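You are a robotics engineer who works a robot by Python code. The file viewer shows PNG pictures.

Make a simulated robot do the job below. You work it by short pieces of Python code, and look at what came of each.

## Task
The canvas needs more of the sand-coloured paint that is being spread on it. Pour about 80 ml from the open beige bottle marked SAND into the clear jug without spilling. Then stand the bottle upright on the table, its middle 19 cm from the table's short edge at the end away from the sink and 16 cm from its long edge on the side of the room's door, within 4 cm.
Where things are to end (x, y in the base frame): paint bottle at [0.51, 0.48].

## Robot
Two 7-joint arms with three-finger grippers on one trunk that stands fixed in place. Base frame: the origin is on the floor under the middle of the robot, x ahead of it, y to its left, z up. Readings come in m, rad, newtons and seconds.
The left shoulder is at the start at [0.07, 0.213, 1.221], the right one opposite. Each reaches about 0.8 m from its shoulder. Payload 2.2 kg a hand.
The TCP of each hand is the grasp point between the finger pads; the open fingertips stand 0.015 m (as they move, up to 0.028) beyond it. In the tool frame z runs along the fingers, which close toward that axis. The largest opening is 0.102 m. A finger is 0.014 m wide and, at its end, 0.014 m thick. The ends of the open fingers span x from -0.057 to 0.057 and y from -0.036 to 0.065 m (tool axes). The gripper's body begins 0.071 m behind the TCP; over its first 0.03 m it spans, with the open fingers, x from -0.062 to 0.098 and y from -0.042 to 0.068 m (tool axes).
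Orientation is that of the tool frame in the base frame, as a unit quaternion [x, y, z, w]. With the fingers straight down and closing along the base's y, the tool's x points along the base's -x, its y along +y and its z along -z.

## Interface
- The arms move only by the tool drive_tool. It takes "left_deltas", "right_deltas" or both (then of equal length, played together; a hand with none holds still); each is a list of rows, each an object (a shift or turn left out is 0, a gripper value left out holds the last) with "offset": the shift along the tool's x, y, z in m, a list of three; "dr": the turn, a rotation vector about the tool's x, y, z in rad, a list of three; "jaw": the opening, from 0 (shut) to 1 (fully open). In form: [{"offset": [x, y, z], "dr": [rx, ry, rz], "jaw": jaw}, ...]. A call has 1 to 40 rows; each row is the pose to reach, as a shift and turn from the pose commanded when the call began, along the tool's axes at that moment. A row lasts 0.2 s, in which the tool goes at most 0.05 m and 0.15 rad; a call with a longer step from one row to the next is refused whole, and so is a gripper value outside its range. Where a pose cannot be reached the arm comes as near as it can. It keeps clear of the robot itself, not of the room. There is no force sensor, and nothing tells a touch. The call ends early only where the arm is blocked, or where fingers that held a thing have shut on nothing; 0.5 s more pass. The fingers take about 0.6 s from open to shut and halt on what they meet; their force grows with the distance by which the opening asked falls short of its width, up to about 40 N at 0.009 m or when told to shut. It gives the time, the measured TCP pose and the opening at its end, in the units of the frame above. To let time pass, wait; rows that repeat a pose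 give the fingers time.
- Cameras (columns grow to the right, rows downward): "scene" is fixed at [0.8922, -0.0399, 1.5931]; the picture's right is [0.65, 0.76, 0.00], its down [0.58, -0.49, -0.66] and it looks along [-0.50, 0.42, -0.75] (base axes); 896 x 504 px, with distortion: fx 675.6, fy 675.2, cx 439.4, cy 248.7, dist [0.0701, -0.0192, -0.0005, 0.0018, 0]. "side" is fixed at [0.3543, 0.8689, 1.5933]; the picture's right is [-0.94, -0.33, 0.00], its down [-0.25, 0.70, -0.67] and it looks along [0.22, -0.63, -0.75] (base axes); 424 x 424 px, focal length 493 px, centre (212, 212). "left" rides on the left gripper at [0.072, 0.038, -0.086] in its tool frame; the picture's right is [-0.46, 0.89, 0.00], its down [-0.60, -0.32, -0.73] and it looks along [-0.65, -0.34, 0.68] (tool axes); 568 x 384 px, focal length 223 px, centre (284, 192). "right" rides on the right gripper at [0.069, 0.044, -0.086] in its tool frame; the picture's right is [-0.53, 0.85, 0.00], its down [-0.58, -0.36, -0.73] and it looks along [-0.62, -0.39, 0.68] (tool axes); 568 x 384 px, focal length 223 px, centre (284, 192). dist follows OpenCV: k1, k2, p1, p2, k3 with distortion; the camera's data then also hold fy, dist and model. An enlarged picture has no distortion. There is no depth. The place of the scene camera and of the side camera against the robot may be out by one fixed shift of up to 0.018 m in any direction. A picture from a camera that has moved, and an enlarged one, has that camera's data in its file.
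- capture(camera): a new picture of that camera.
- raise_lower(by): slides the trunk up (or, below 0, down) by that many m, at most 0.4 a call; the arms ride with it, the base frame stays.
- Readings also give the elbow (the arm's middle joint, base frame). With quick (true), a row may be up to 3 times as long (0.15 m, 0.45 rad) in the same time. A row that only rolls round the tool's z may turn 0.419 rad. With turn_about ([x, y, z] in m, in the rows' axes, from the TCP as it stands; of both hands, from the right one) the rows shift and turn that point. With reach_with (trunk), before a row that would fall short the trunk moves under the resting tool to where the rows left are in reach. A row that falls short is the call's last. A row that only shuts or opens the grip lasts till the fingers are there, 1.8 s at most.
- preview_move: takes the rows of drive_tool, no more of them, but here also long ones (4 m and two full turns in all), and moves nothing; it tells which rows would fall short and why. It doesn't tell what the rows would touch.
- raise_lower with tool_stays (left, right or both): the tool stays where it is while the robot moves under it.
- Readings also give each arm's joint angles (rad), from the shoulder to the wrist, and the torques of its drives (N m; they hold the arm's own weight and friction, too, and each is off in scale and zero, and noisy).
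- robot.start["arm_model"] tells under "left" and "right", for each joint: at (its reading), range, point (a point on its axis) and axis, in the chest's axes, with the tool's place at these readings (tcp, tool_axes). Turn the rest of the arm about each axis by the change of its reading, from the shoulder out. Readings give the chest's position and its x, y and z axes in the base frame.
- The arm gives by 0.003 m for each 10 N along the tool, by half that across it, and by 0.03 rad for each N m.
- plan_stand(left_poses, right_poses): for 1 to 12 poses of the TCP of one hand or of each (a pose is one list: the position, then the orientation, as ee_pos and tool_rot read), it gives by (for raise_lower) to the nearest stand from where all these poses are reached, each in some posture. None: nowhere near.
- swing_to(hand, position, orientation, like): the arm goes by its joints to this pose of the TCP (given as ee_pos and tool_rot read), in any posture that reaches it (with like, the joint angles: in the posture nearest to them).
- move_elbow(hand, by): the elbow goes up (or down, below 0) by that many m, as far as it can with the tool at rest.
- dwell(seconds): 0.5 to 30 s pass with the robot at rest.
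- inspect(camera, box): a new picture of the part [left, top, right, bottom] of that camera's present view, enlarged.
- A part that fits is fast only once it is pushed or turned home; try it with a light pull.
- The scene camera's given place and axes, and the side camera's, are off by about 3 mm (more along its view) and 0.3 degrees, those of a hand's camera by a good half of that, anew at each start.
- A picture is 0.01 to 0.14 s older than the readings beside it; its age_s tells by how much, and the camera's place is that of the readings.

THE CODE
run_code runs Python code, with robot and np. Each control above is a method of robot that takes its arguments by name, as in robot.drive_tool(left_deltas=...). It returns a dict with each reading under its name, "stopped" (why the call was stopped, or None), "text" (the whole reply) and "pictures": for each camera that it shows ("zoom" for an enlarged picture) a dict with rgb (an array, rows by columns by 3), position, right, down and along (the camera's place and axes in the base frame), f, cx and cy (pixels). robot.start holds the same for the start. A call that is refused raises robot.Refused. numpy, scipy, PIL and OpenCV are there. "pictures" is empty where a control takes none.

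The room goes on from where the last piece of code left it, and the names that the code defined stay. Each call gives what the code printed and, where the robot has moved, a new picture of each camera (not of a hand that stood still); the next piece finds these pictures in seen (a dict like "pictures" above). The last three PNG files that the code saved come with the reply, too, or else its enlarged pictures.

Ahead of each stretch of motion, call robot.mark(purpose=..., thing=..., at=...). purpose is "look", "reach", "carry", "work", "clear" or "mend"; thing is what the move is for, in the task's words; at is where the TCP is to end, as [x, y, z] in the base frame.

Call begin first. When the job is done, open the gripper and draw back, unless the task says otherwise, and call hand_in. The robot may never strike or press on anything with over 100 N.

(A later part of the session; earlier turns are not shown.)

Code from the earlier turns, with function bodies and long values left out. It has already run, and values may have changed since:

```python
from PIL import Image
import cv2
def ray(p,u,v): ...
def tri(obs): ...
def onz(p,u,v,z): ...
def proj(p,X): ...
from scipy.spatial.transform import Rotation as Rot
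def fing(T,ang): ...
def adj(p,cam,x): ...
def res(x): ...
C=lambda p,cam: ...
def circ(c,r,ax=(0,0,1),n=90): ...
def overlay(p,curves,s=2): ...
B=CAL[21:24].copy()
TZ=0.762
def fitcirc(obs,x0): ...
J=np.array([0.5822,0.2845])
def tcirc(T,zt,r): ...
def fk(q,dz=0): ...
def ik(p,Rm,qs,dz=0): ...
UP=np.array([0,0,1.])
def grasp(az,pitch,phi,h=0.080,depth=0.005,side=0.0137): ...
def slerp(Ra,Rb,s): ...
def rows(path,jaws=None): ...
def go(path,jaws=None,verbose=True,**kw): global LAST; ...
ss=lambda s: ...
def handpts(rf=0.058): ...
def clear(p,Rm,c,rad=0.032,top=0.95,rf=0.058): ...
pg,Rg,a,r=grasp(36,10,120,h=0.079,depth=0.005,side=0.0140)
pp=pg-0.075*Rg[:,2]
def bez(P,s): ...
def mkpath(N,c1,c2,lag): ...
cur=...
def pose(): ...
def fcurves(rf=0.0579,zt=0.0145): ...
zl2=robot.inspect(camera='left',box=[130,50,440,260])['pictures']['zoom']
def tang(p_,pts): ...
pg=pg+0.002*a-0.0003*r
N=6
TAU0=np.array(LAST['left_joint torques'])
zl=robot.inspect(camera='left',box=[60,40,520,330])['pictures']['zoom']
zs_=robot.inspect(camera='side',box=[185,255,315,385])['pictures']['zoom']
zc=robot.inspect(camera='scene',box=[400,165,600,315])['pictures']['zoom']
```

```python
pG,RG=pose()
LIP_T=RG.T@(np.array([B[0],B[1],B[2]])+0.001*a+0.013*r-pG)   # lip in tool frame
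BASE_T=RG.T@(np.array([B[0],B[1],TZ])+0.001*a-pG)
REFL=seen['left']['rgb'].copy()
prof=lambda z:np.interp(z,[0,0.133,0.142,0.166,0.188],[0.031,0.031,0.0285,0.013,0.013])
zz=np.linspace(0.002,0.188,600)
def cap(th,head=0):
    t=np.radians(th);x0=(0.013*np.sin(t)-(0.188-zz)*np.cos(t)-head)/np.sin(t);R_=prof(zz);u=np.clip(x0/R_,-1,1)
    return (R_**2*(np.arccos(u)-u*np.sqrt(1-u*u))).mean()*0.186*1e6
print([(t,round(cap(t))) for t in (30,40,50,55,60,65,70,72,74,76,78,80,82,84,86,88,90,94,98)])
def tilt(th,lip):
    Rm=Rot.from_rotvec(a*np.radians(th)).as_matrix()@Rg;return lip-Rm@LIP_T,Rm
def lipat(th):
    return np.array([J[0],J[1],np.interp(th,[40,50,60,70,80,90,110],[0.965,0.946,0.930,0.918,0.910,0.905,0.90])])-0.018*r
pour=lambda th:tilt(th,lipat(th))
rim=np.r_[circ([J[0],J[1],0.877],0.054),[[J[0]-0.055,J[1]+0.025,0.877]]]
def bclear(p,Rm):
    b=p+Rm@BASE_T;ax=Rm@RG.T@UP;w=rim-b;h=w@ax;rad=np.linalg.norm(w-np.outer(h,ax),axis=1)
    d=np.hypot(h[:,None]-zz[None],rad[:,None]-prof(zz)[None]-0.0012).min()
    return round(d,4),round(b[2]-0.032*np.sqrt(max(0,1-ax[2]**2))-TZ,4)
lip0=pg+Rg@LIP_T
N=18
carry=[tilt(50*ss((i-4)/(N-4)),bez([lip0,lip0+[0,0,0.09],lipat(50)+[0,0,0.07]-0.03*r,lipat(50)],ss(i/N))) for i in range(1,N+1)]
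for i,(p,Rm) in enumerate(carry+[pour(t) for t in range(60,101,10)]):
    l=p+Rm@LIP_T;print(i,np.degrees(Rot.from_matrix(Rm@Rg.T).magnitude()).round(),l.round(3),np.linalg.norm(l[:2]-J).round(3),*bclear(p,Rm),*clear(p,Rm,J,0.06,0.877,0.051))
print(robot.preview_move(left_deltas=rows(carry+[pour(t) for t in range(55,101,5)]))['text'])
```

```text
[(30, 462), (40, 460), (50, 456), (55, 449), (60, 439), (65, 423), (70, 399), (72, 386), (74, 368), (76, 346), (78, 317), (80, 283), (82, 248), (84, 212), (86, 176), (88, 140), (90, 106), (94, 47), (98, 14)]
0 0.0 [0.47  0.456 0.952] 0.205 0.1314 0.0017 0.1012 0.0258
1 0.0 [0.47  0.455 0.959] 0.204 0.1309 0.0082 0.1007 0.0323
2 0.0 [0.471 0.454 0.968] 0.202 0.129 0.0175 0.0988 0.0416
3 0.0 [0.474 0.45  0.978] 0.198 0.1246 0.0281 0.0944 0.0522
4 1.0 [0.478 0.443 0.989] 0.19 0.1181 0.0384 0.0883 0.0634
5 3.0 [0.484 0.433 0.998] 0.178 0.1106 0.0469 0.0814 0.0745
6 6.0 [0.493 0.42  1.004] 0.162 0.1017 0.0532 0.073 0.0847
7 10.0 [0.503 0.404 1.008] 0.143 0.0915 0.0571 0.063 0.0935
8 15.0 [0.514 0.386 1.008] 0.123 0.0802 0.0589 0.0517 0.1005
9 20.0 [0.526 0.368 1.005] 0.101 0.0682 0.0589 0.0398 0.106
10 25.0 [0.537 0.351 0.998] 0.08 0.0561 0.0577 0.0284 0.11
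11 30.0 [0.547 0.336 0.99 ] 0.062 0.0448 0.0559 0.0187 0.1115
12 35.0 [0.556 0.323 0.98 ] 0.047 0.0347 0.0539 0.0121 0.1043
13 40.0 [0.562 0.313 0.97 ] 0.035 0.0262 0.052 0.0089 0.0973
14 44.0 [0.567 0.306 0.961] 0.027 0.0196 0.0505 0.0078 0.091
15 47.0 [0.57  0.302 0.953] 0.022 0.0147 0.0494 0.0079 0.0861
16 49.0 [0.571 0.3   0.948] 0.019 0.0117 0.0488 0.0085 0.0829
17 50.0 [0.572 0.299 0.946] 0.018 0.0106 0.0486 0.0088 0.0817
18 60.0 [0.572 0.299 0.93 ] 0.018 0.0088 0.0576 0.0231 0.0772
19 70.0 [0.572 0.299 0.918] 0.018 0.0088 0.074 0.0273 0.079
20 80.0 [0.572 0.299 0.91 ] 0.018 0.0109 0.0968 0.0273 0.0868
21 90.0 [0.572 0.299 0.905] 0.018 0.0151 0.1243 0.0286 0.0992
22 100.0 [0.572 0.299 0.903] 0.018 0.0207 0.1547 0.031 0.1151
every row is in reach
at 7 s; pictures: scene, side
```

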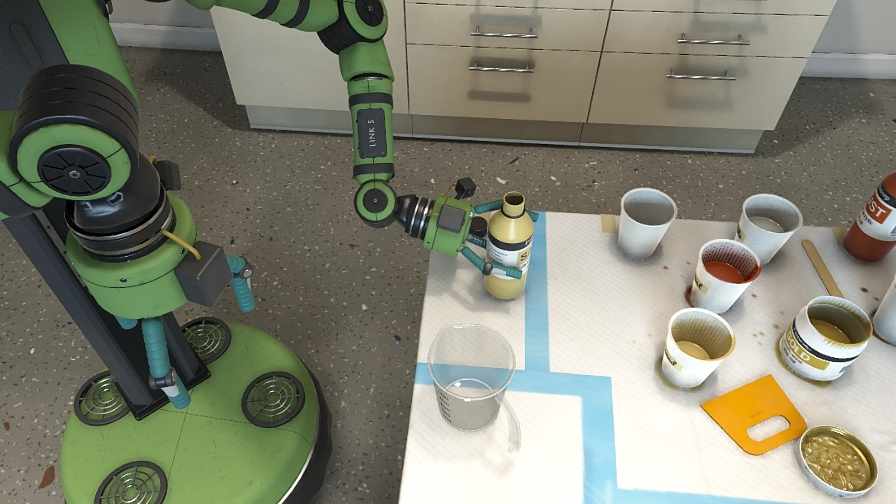

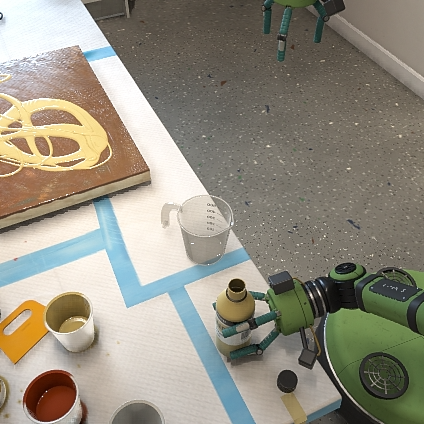

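```python
def lipat(th):
    return np.array([J[0],J[1],np.interp(th,[40,50,60,70,80,90,110],[0.975,0.957,0.939,0.925,0.915,0.908,0.903])])-0.018*r
N=18
carry=[tilt(50*ss((i-4)/(N-4)),bez([lip0,lip0+[0,0,0.085],lipat(50)+[0,0,0.065]-0.03*r,lipat(50)],ss(i/N))) for i in range(1,N+1)]
robot.mark(purpose='carry',thing='beige bottle marked SAND',at=carry[-1][0].tolist())
go(carry);TH=50
def bcur():
    p,Rm=pose();b=p+Rm@BASE_T;ax=Rm@RG.T@UP
    return [circ(b+ax*h,rr,ax) for h,rr in[(0.1883,0.0141),(0.003,0.032)]]
JB=[420,355,520,439]
REFJ=robot.inspect(camera='scene',box=JB)['pictures']['zoom']
zc=robot.inspect(camera='scene',box=[380,220,600,440])['pictures']['zoom']
zs_=robot.inspect(camera='side',box=[150,170,320,340])['pictures']['zoom']
Image.fromarray(REFJ['rgb']).save('a.png')
Image.fromarray(overlay(C(zs_,'side'),bcur())).save('b.png')
Image.fromarray(overlay(C(zc,'scene'),bcur())[:,300:1500]).save('c.png')
```

```text
t 11.2 stopped None err [0.0016 0.0004 0.0008] [-0.005  0.001  0.003] w 0.0851 q [0.442, 0.836, -1.077, 1.759, -0.648, -1.576, -0.079] tau [11.54, 4.91, 6.06, 3.96, -1.64, -0.53, -0.04]
at 12 s; pictures: scene, left, side, a.png, b.png, c.png
```

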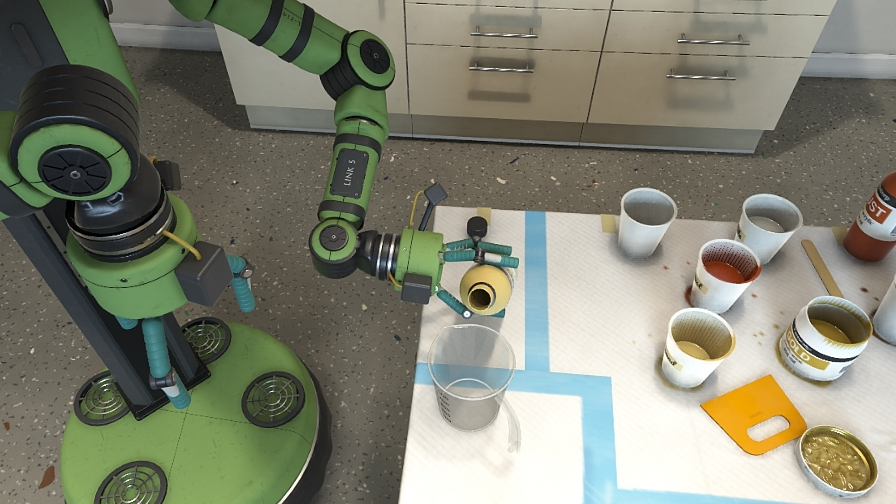

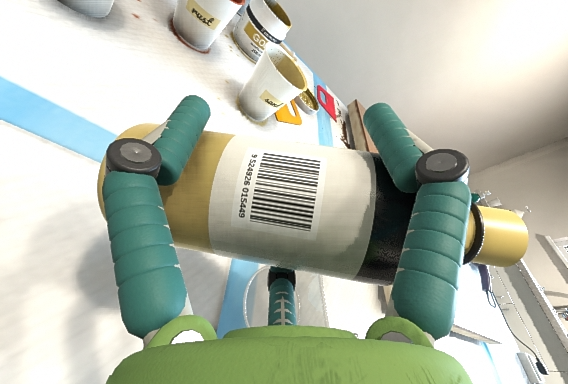

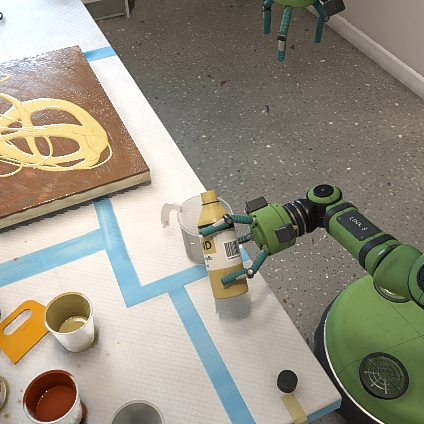

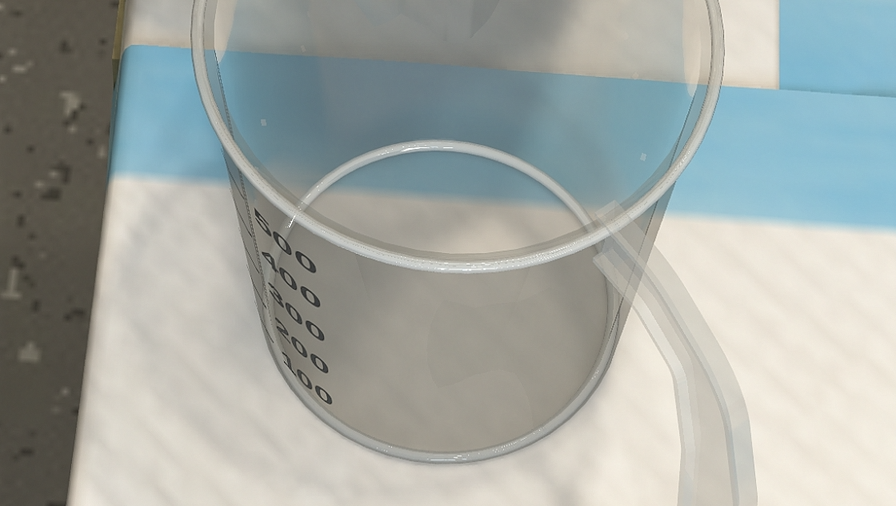

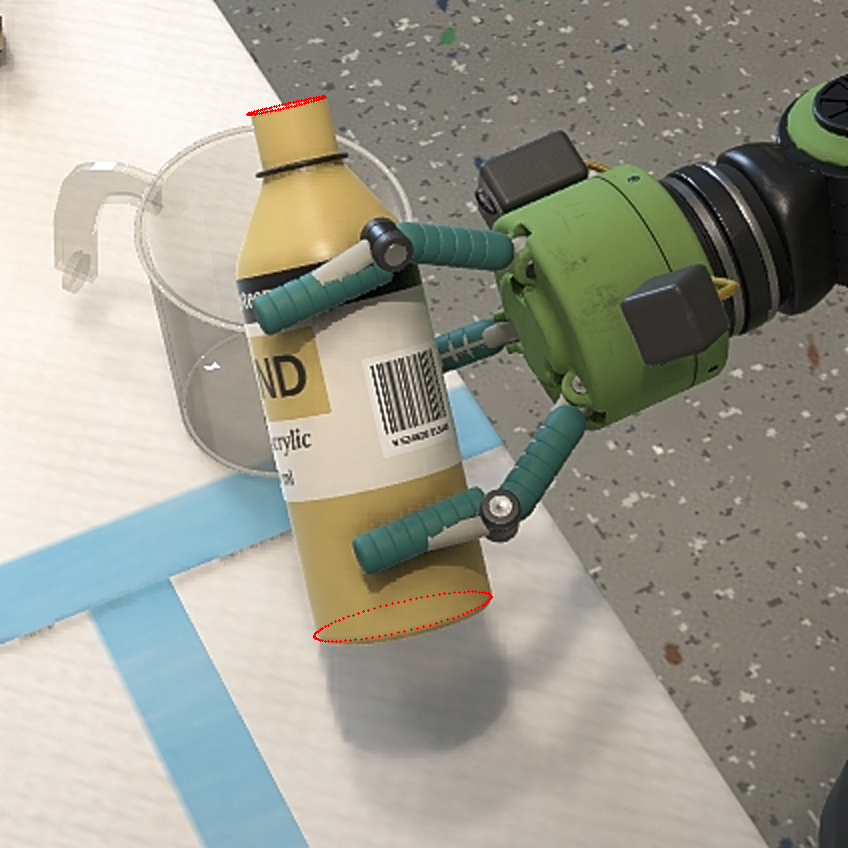

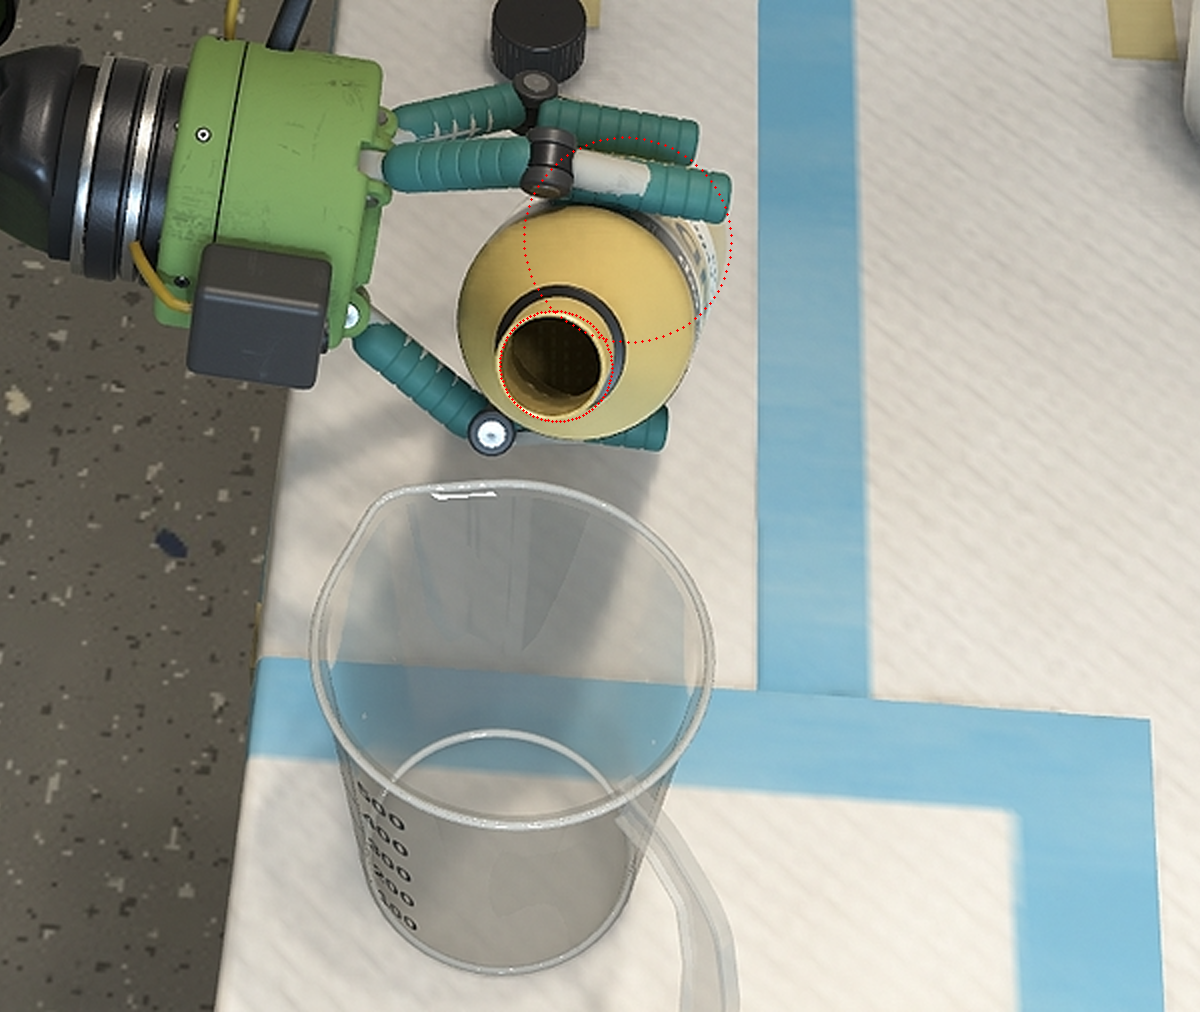

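```python
zm=robot.inspect(camera='scene',box=[440,255,530,339])['pictures']['zoom']
im=zm['rgb'][130:390,300:560].astype(float)/255
Image.fromarray((cv2.resize(im**0.45,None,fx=3,fy=3,interpolation=cv2.INTER_CUBIC).clip(0,1)*255).astype('uint8')).save('a.png')
def lever(q,pt):
    q=np.array(q);o=[]
    f=lambda q:(lambda x:(x[0]+x[1]@pt)[2])(fk(q))
    for i in range(7):
        d=np.zeros(7);d[i]=1e-4;o.append((f(q+d)-f(q-d))/2e-4*9.81)
    return np.array(o)
cb=BASE_T+RG.T@UP*0.06
for q,tau in [([-0.033,1.114,-0.965,1.923,-0.824,-1.44,1.1],[5.41,7.69,4.56,3.14,-1.1,-0.84,-0.02]),([0.096,1.059,-0.915,1.669,-0.775,-1.208,1.117],TAU0),(LAST['left_joint angles'],LAST['left_joint torques'])]:
    print(np.array(tau),'\n hand',lever(q,np.array([0,0,-0.12])).round(2),'\n bottle',lever(q,cb).round(2))
```

```text
[ 5.41  7.69  4.56  3.14 -1.1  -0.84 -0.02] 
 hand [ 2.3   1.51  2.09  1.42 -0.75 -0.49 -0.  ] 
 bottle [ 3.25  2.05  2.95  1.21 -1.65 -1.07  0.13]
[ 7.57  8.8   5.47  2.51 -0.88 -0.68 -0.01] 
 hand [ 2.91  1.94  2.44  1.15 -0.7  -0.51 -0.  ] 
 bottle [ 3.86  2.48  3.25  1.04 -1.51 -1.1   0.13]
[11.54  4.91  6.06  3.96 -1.64 -0.53 -0.04] 
 hand [ 3.58  0.79  2.4   1.55 -0.88 -0.25  0.  ] 
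 bottle [ 4.32  1.53  2.72  1.26 -1.94 -0.55 -0.07]
at 14 s; pictures: a.png
```

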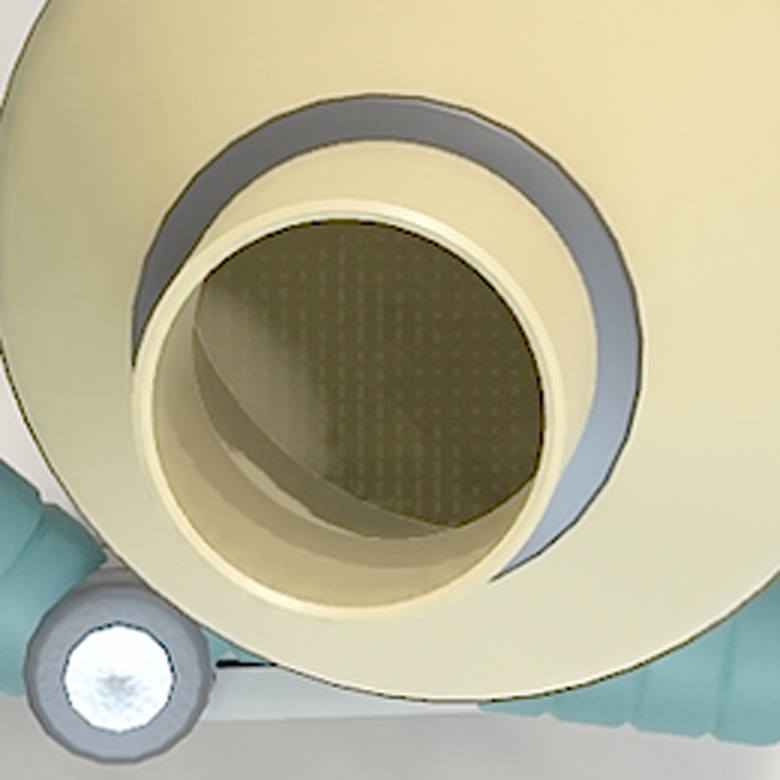

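```python
PB=[420,312,520,420]
from scipy.ndimage import map_coordinates
rin=lambda z:0.0415+(z-0.7846)*0.103
def yel(p):
    x=p['rgb'].astype(np.float32);return (x[...,0]+x[...,1])/2-x[...,2]
def look():
    o=robot.inspect(camera='scene',box=PB);p=C(o['pictures']['zoom'],'scene');p['t']=o.get('t');return p
P0=look()
MASK=np.zeros(P0['rgb'].shape[:2],np.uint8)
cv2.fillConvexPoly(MASK,cv2.convexHull(proj(P0,np.r_[circ([*J,0.768],0.036),circ([*J,0.815],0.036)]).astype(np.int32)),1);MASK=MASK>0
ny=lambda p:int((yel(p)[MASK]>35).sum())
print('ref',ny(P0),yel(P0)[MASK].max(),P0['t'])
HIST=[]
def tiltto(th,n):
    global TH
    go([pour(TH+(th-TH)*(ss(i/n) if n>3 else i/n)) for i in range(1,n+1)],verbose=False);TH=th
robot.mark(purpose='work',thing='pour paint from the SAND bottle into the clear jug',at=pour(84)[0].tolist())
if ny(P0)<30:
  for th,n in [(68,8),(72,3),(75,3),(77,2),(79,2),(81,2),(83,2)]:
    tiltto(th,n);p=look();HIST.append((TH,p));print(TH,p['t'],LAST['t'],ny(p))
    if ny(p)>40 or LAST['stopped']:break
Image.fromarray(np.concatenate([h[1]['rgb'][:,230:680] for h in HIST[-3:]],1)).save('a.png')
Image.fromarray(look()['rgb']).save('b.png')
```

```text
ref 0 20.0 None
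68 None 18.6 0
72 None 19.6 0
75 None 20.8 0
77 None 21.9 0
79 None 23.1 0
81 None 23.9 0
83 None 24.8 0
at 25 s; pictures: scene, left, side, a.png, b.png
```

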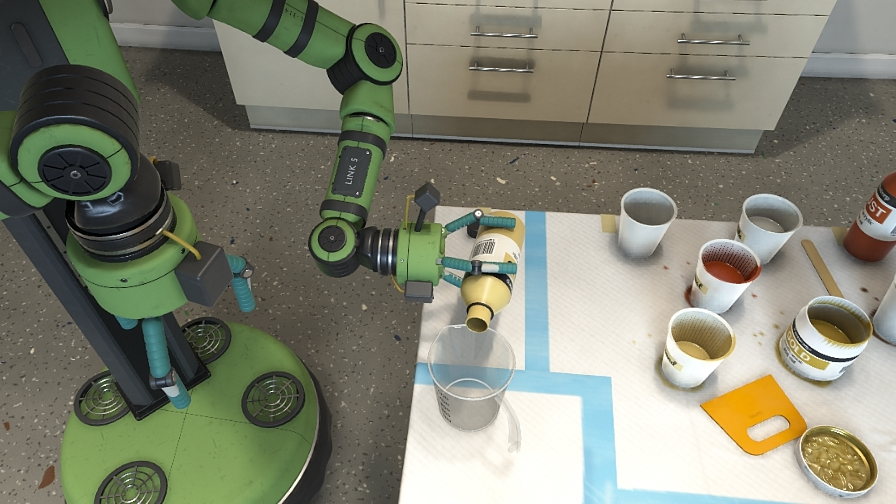

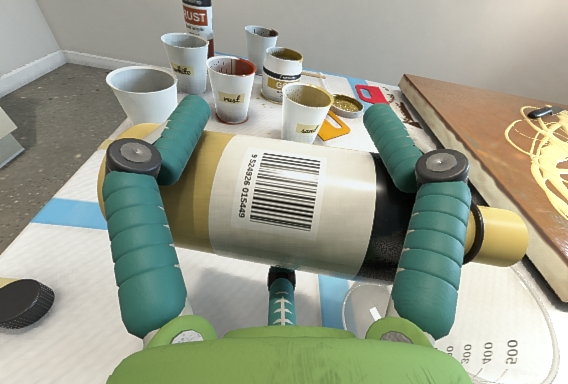

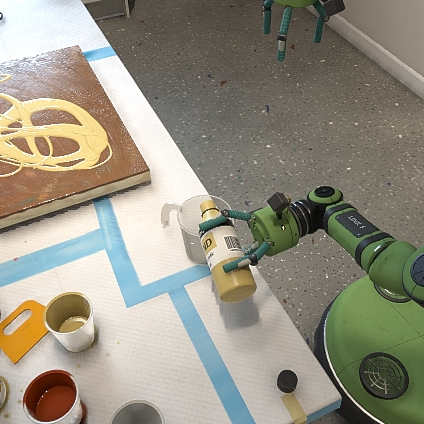

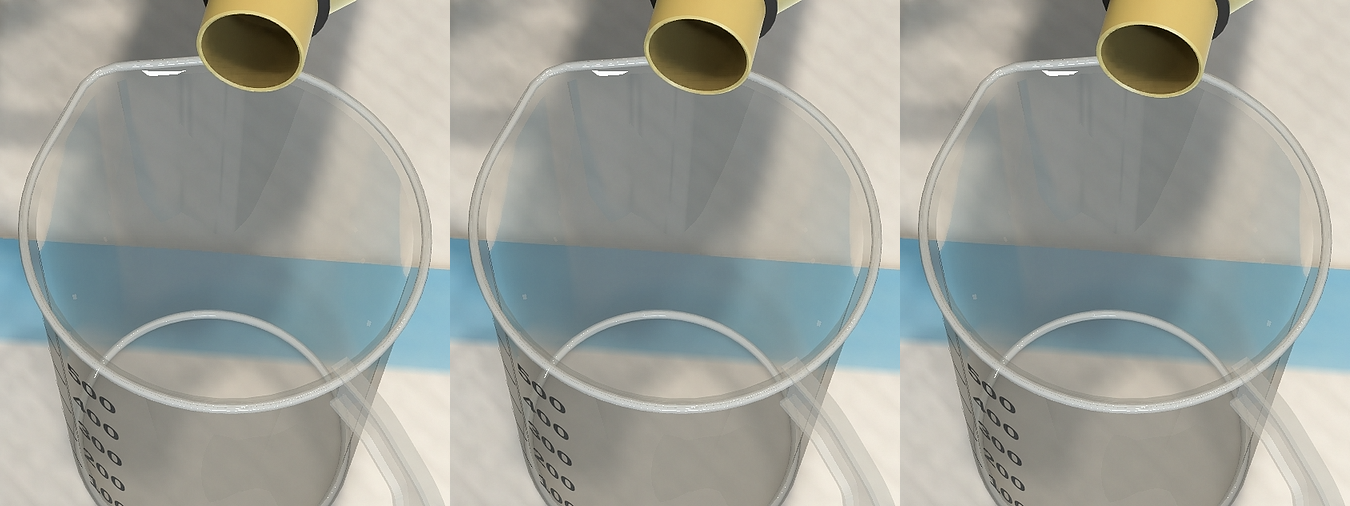

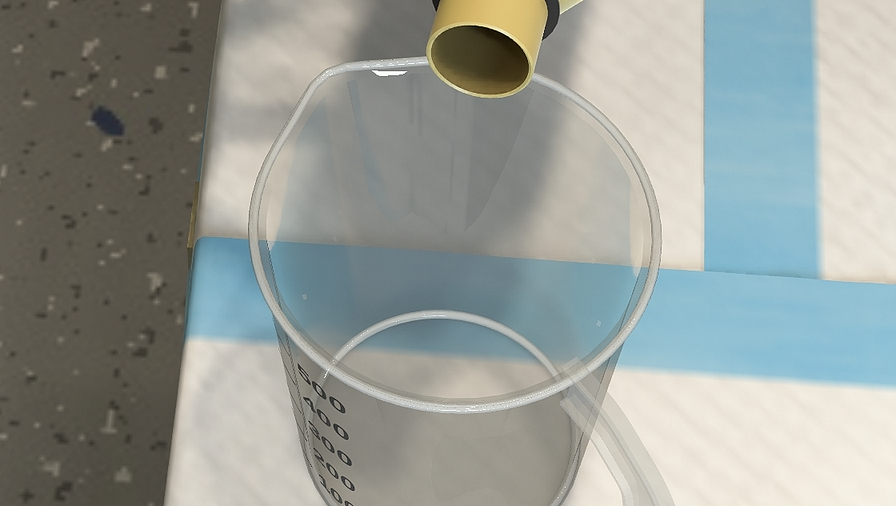

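```python
p=look();print(ny(p));HIST.append((TH,p))
while ny(p)<=40 and TH<91:
    tiltto(TH+1.5,2);p=look();HIST.append((TH,p));print(TH,LAST['t'],ny(p))
    if LAST['stopped']:break
Image.fromarray(np.concatenate([h[1]['rgb'][:,230:680] for h in HIST[-3:]],1)).save('a.png')
Image.fromarray(look()['rgb']).save('b.png')
```

```text
0
84.5 27.8 0
86.0 28.6 0
87.5 29.5 0
89.0 30.7 0
90.5 31.6 4800
at 32 s; pictures: scene, left, side, a.png, b.png
```

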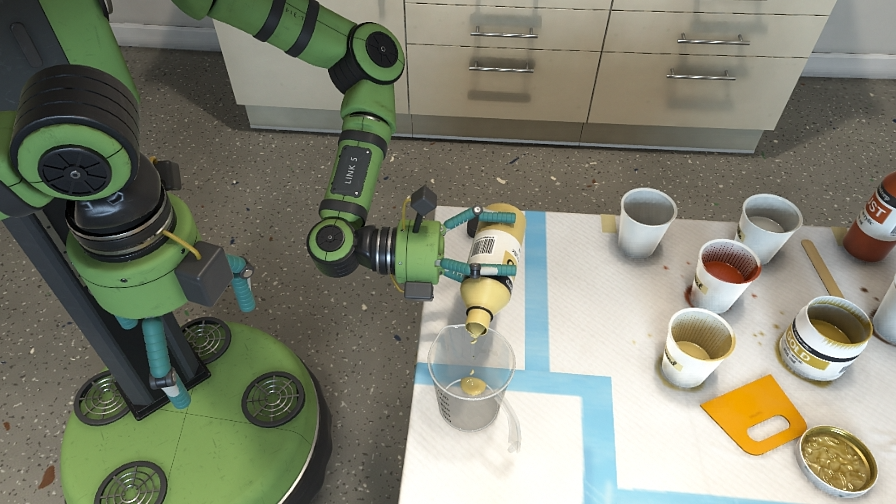

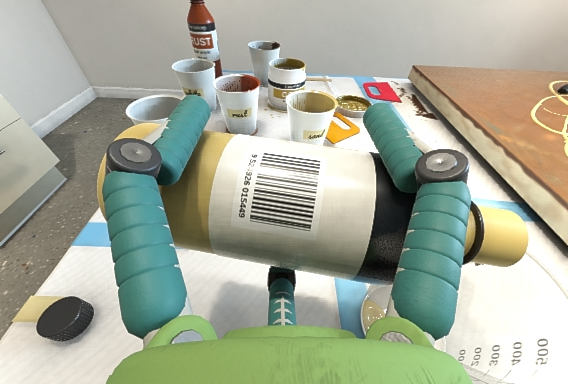

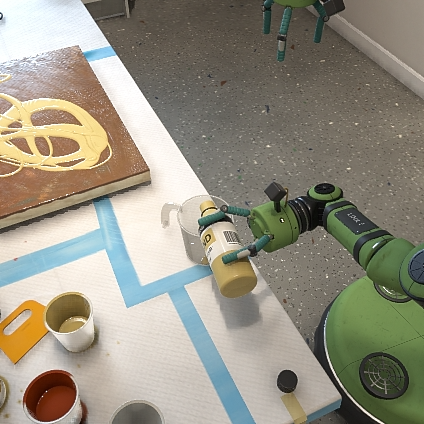

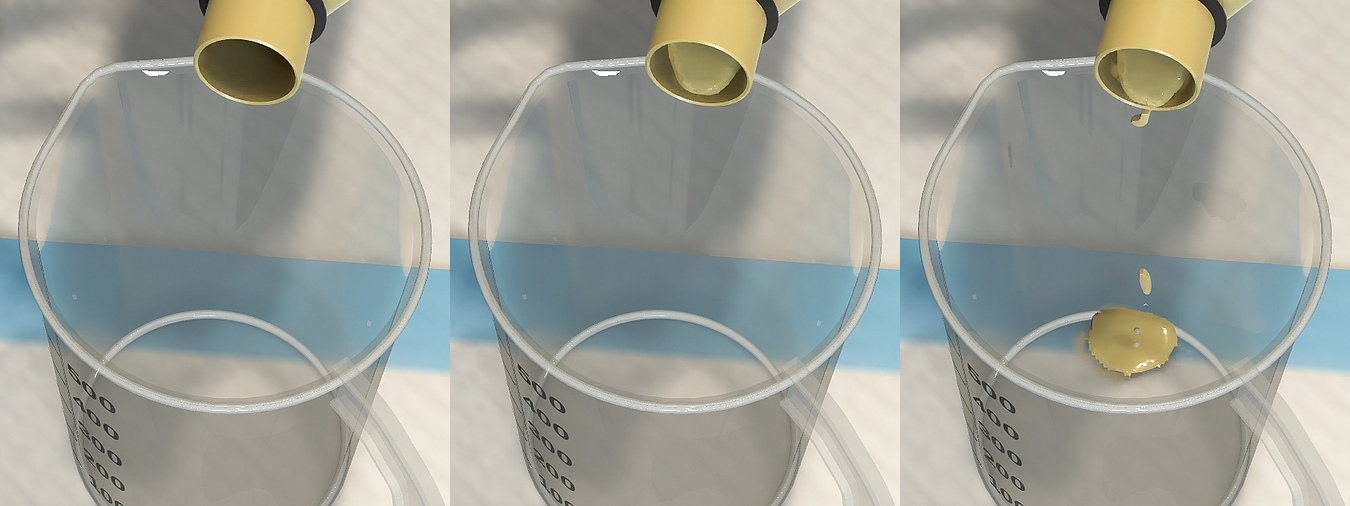

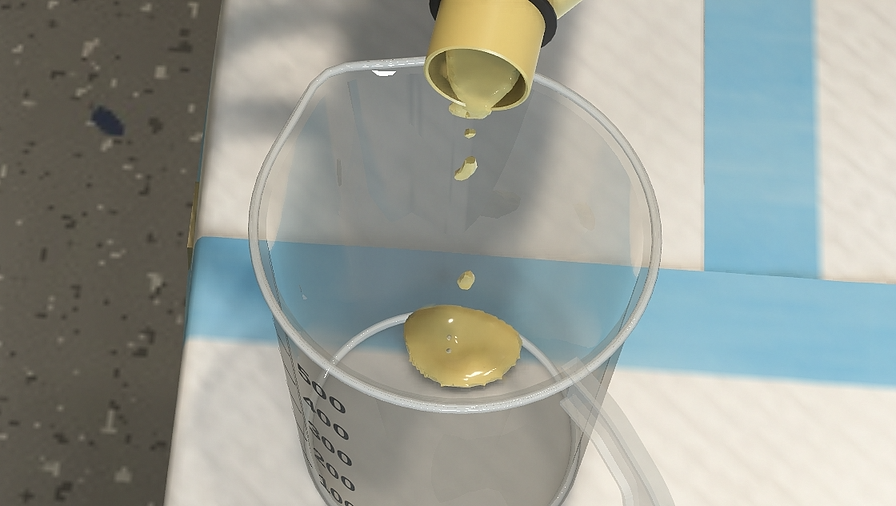

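```python
def lipat(th):
    return np.array([J[0],J[1],np.interp(th,[40,50,60,70,80,90,110],[0.975,0.957,0.939,0.925,0.915,0.908,0.903])])-np.interp(th,[90.5,92],[0.018,0.006])*r
PB=[420,318,520,436]
far=np.arctan2(J[1]-P0['position'][1],J[0]-P0['position'][0])
ZS=np.arange(0.760,0.80,0.0002);AZ=far+np.radians([-55,-48,-41,-34,-27,-20,20,27,34,41,48,55])
GRID=np.array([[J[0]+rin(z)*np.cos(t),J[1]+rin(z)*np.sin(t),z] for t in AZ for z in ZS])
def level(p):
    uv=proj(p,GRID);Y=map_coordinates(yel(p),[uv[:,1],uv[:,0]],order=1).reshape(len(AZ),-1)>28
    return np.array([ZS[np.argmin(y)] if not y.all() else ZS[-1] for y in Y])
ml=lambda z:(z-0.7674)/0.0177*100
def rep():
    p=look();HIST.append((TH,p));lv=level(p);print(TH,LAST['t'],((lv-0.7674)*1000).round(1),round(ml(np.median(lv)),1));return ml(np.median(lv))
rep();tiltto(92,4);v=rep()
if v<30: tiltto(93,3);v=rep()
Image.fromarray(np.concatenate([h[1]['rgb'][:,230:680] for h in HIST[-3:]],1)).save('a.png')
```

```text
90.5 31.6 [-0.   0.8  1.6  1.6  1.6  2.   2.4  3.   2.8  2.8  1.4 -7.4] 9.0
92 35.8 [1.  1.2 2.4 1.6 1.6 2.2 2.4 3.2 2.6 3.  3.  2.8] 13.6
93 36.9 [1.2 2.4 2.8 2.8 3.  3.  3.6 3.2 2.6 2.8 3.  3.2] 16.4
at 37 s; pictures: scene, left, side, a.png
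```

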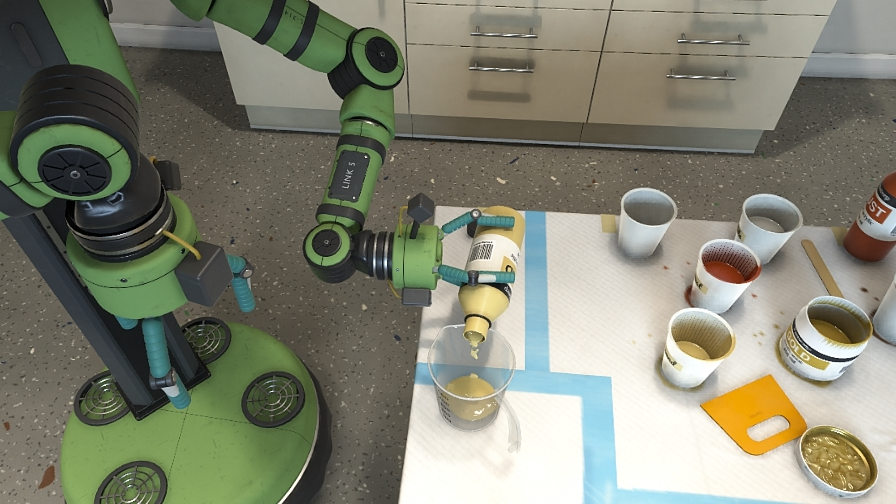

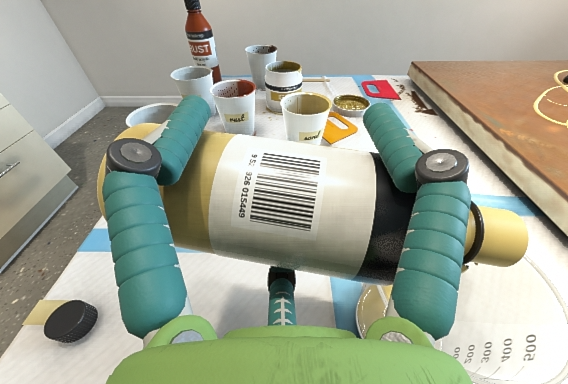

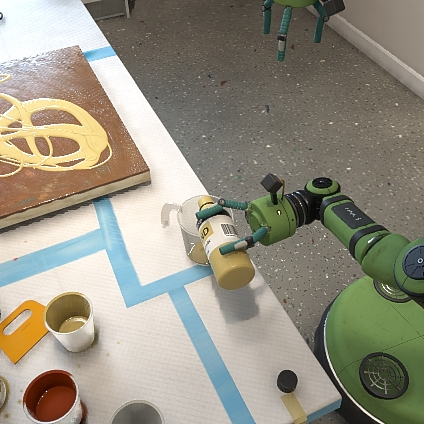

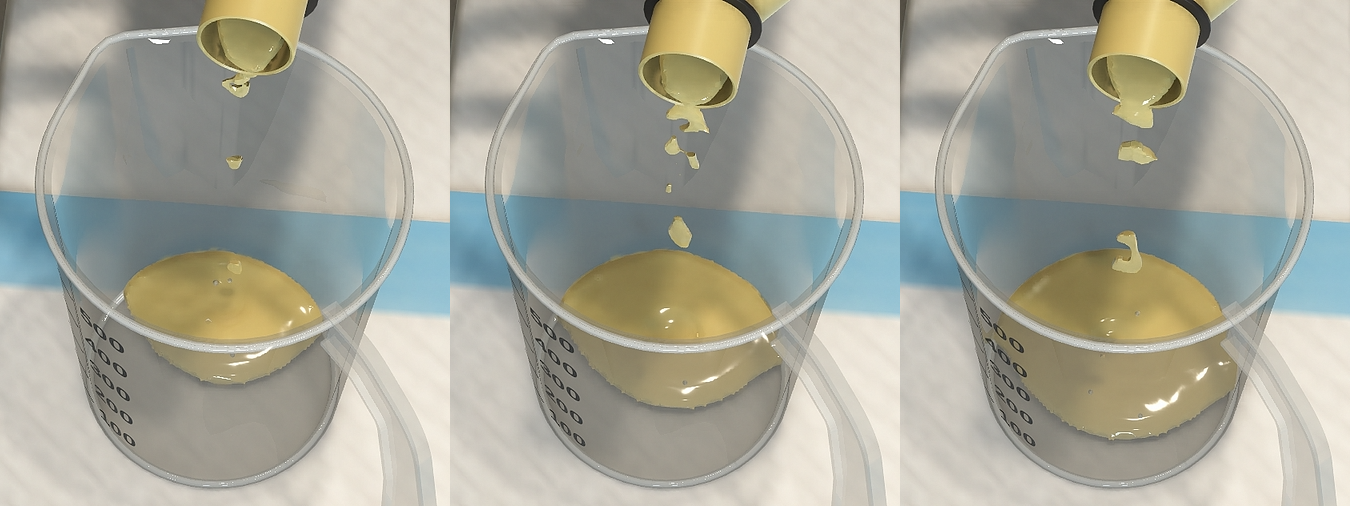

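```python
v=rep()
while v<38 and TH<96:
    tiltto(TH+0.7,3);v=rep()
Image.fromarray(np.concatenate([h[1]['rgb'][:,230:680] for h in HIST[-3:]],1)).save('a.png')
zj=C(robot.inspect(camera='scene',box=JB)['pictures']['zoom'],'scene')
zlj=robot.inspect(camera='left',box=[345,260,525,384])['pictures']['zoom']
Image.fromarray(overlay(zj,[])[:,300:1500]).save('b.png')
Image.fromarray(overlay(zlj,[])).save('c.png')
```

```text
93 36.9 [3.4 3.6 3.8 4.4 4.4 4.4 5.2 5.4 5.6 5.4 5.6 5.8] 27.1
93.7 40.4 [3.6 4.4 5.  5.4 5.4 5.4 5.6 6.  5.6 5.4 5.6 5.8] 30.5
94.4 41.7 [5.4 5.8 5.8 6.4 6.6 6.6 6.6 7.6 7.4 7.6 7.8 7.2] 37.3
95.10000000000001 42.7 [5.8 6.  6.2 6.8 6.6 7.2 7.4 7.8 8.  8.6 8.2 8.2] 41.2
at 43 s; pictures: scene, left, side, a.png, b.png, c.png
```

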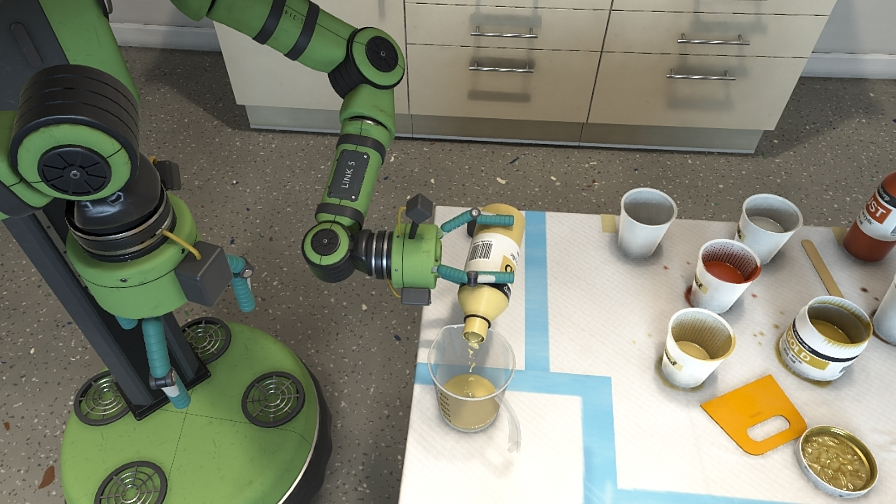

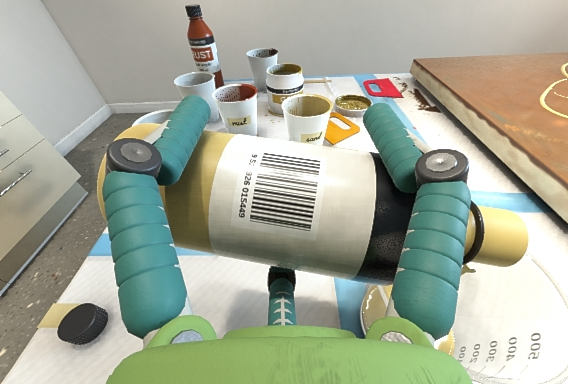

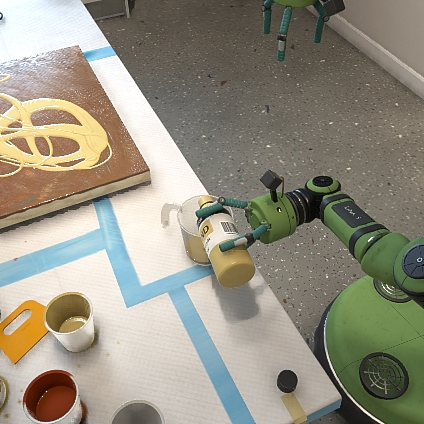

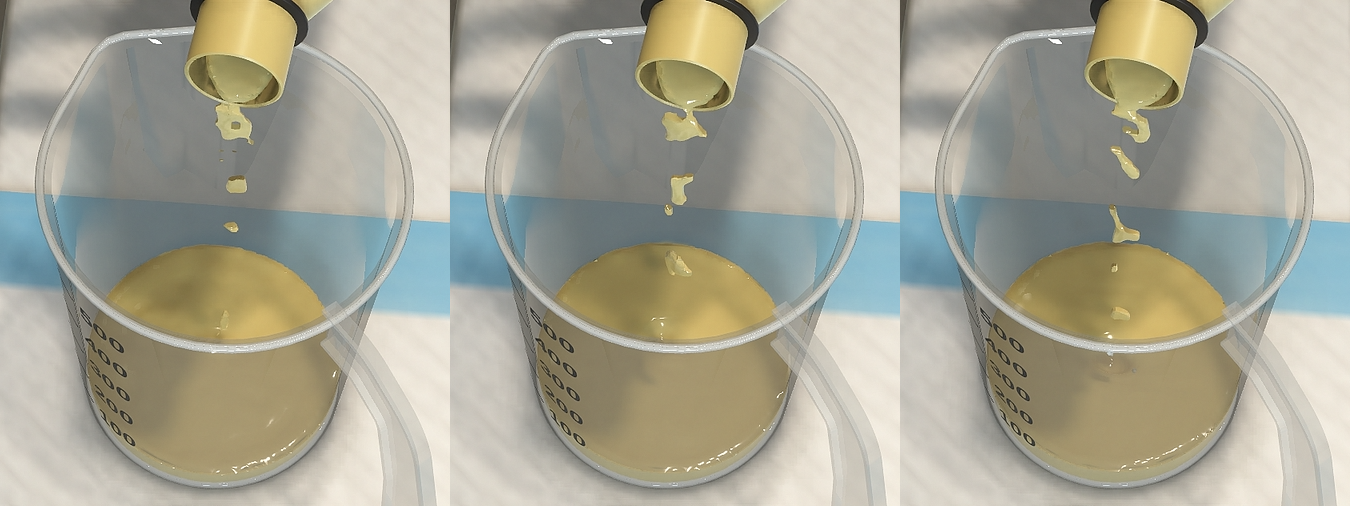

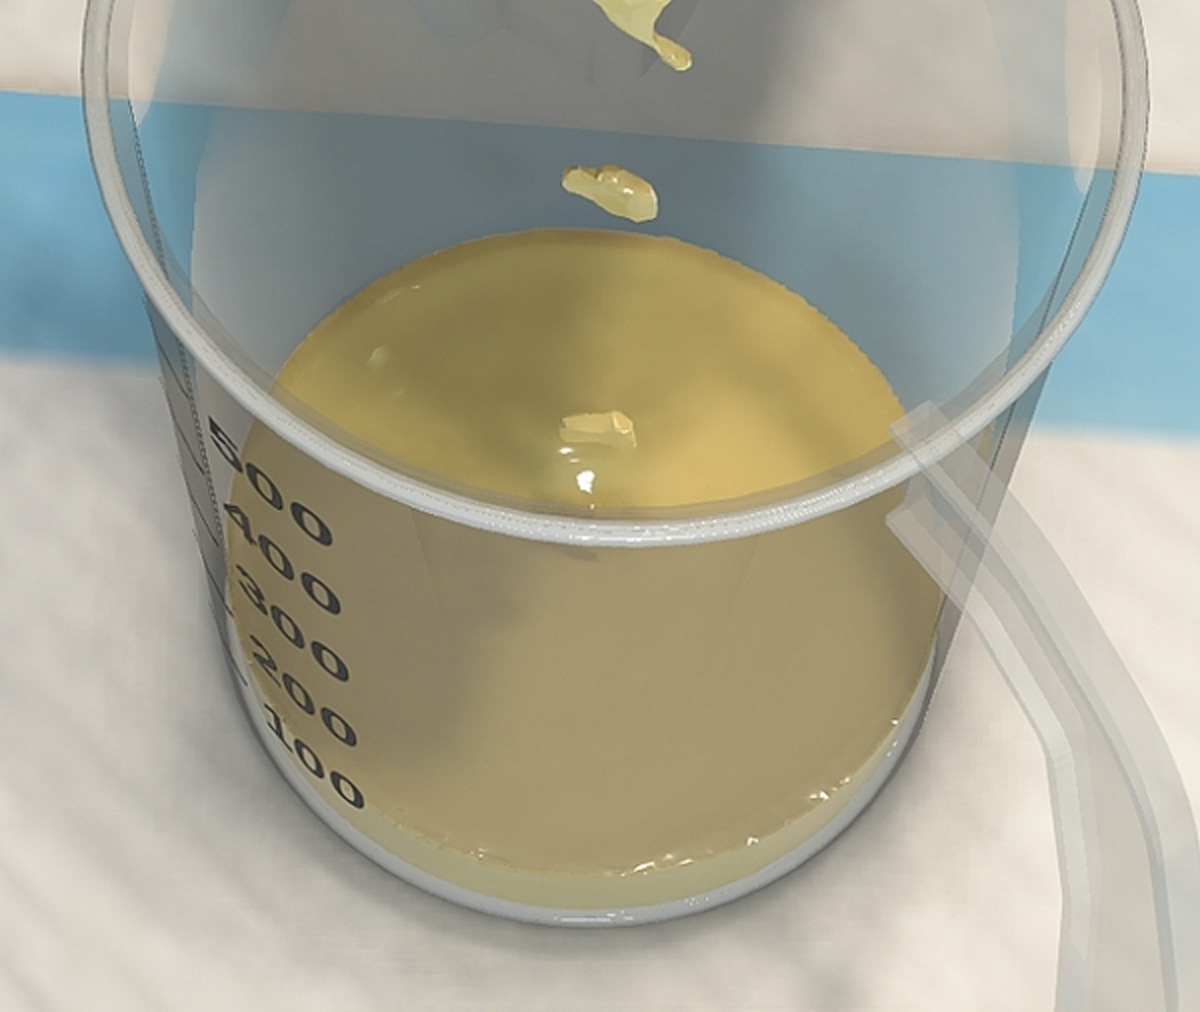

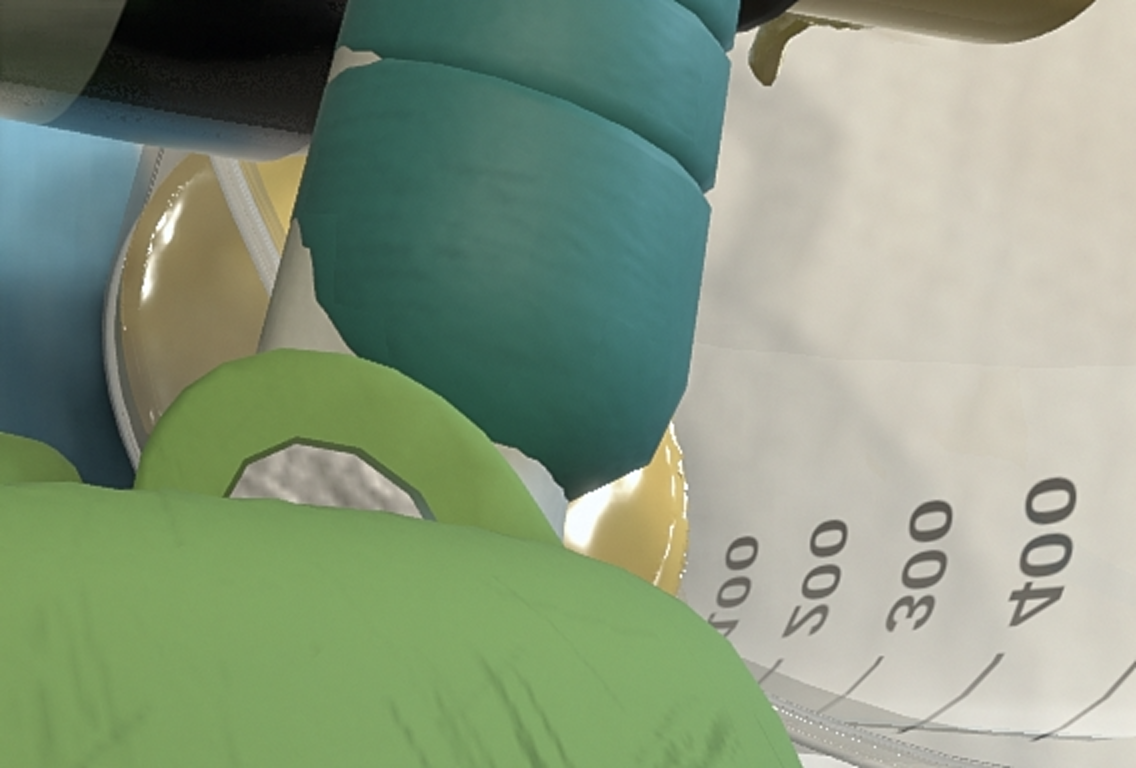

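```python
def lipback(th):
    return np.array([J[0],J[1],np.interp(th,[40,50,60,70,80,90,110],[0.985,0.965,0.946,0.931,0.918,0.908,0.903])])-0.006*r
back=lambda th:tilt(th,lipback(th))
v=rep();k=0
while v<74.5 and k<22:
    tiltto(TH+(0.7 if v<66 else 0.4),3 if v<66 else 1);v=rep();k+=1
    if LAST['stopped']:break
if v>=74.5:
    robot.mark(purpose='work',thing='tip the SAND bottle back over the jug to end the pour',at=back(78)[0].tolist())
    go([back(TH+(78-TH)*s) for s in (0.2,0.48,0.74,0.92,1)]);TH=78
    rep()
Image.fromarray(np.concatenate([h[1]['rgb'][:,230:680] for h in HIST[-3:]],1)).save('a.png')
zj=C(robot.inspect(camera='scene',box=JB)['pictures']['zoom'],'scene')
zlj=robot.inspect(camera='left',box=[340,190,568,384])['pictures']['zoom']
Image.fromarray(overlay(zj,[])[:,300:1500]).save('b.png')
Image.fromarray(overlay(zlj,[])).save('c.png')
```

```text
95.10000000000001 42.7 [ 9.6  9.8 10.2 10.2 10.4 10.4 10.8 11.2 11.4 11.4 11.4 12. ] 59.9
95.80000000000001 46.9 [10.  10.8 10.6 10.4 10.8 10.8 12.  12.8 12.2 12.  12.2 12.8] 64.4
96.50000000000001 47.8 [10.8 11.2 11.6 11.6 12.  12.2 12.6 13.  12.8 12.8 13.  13.2] 70.1
96.90000000000002 48.7 [11.6 12.4 12.4 12.6 12.8 12.8 13.6 13.8 14.  14.  14.2 14.2] 74.6
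t 50.2 stopped None err [0.0016 0.0012 0.0003] [-0.002  0.002  0.   ] w 0.0851 q [0.52, 0.834, -1.176, 1.744, -0.668, -1.667, -0.534] tau [11.02, 5.12, 6.29, 3.82, -1.48, -0.43, 0.08]
78 50.2 [12.  12.4 12.4 12.8 13.  13.  13.8 14.  14.6 14.  14.4 14.4] 75.7
at 51 s; pictures: scene, left, side, a.png, b.png, c.png
```

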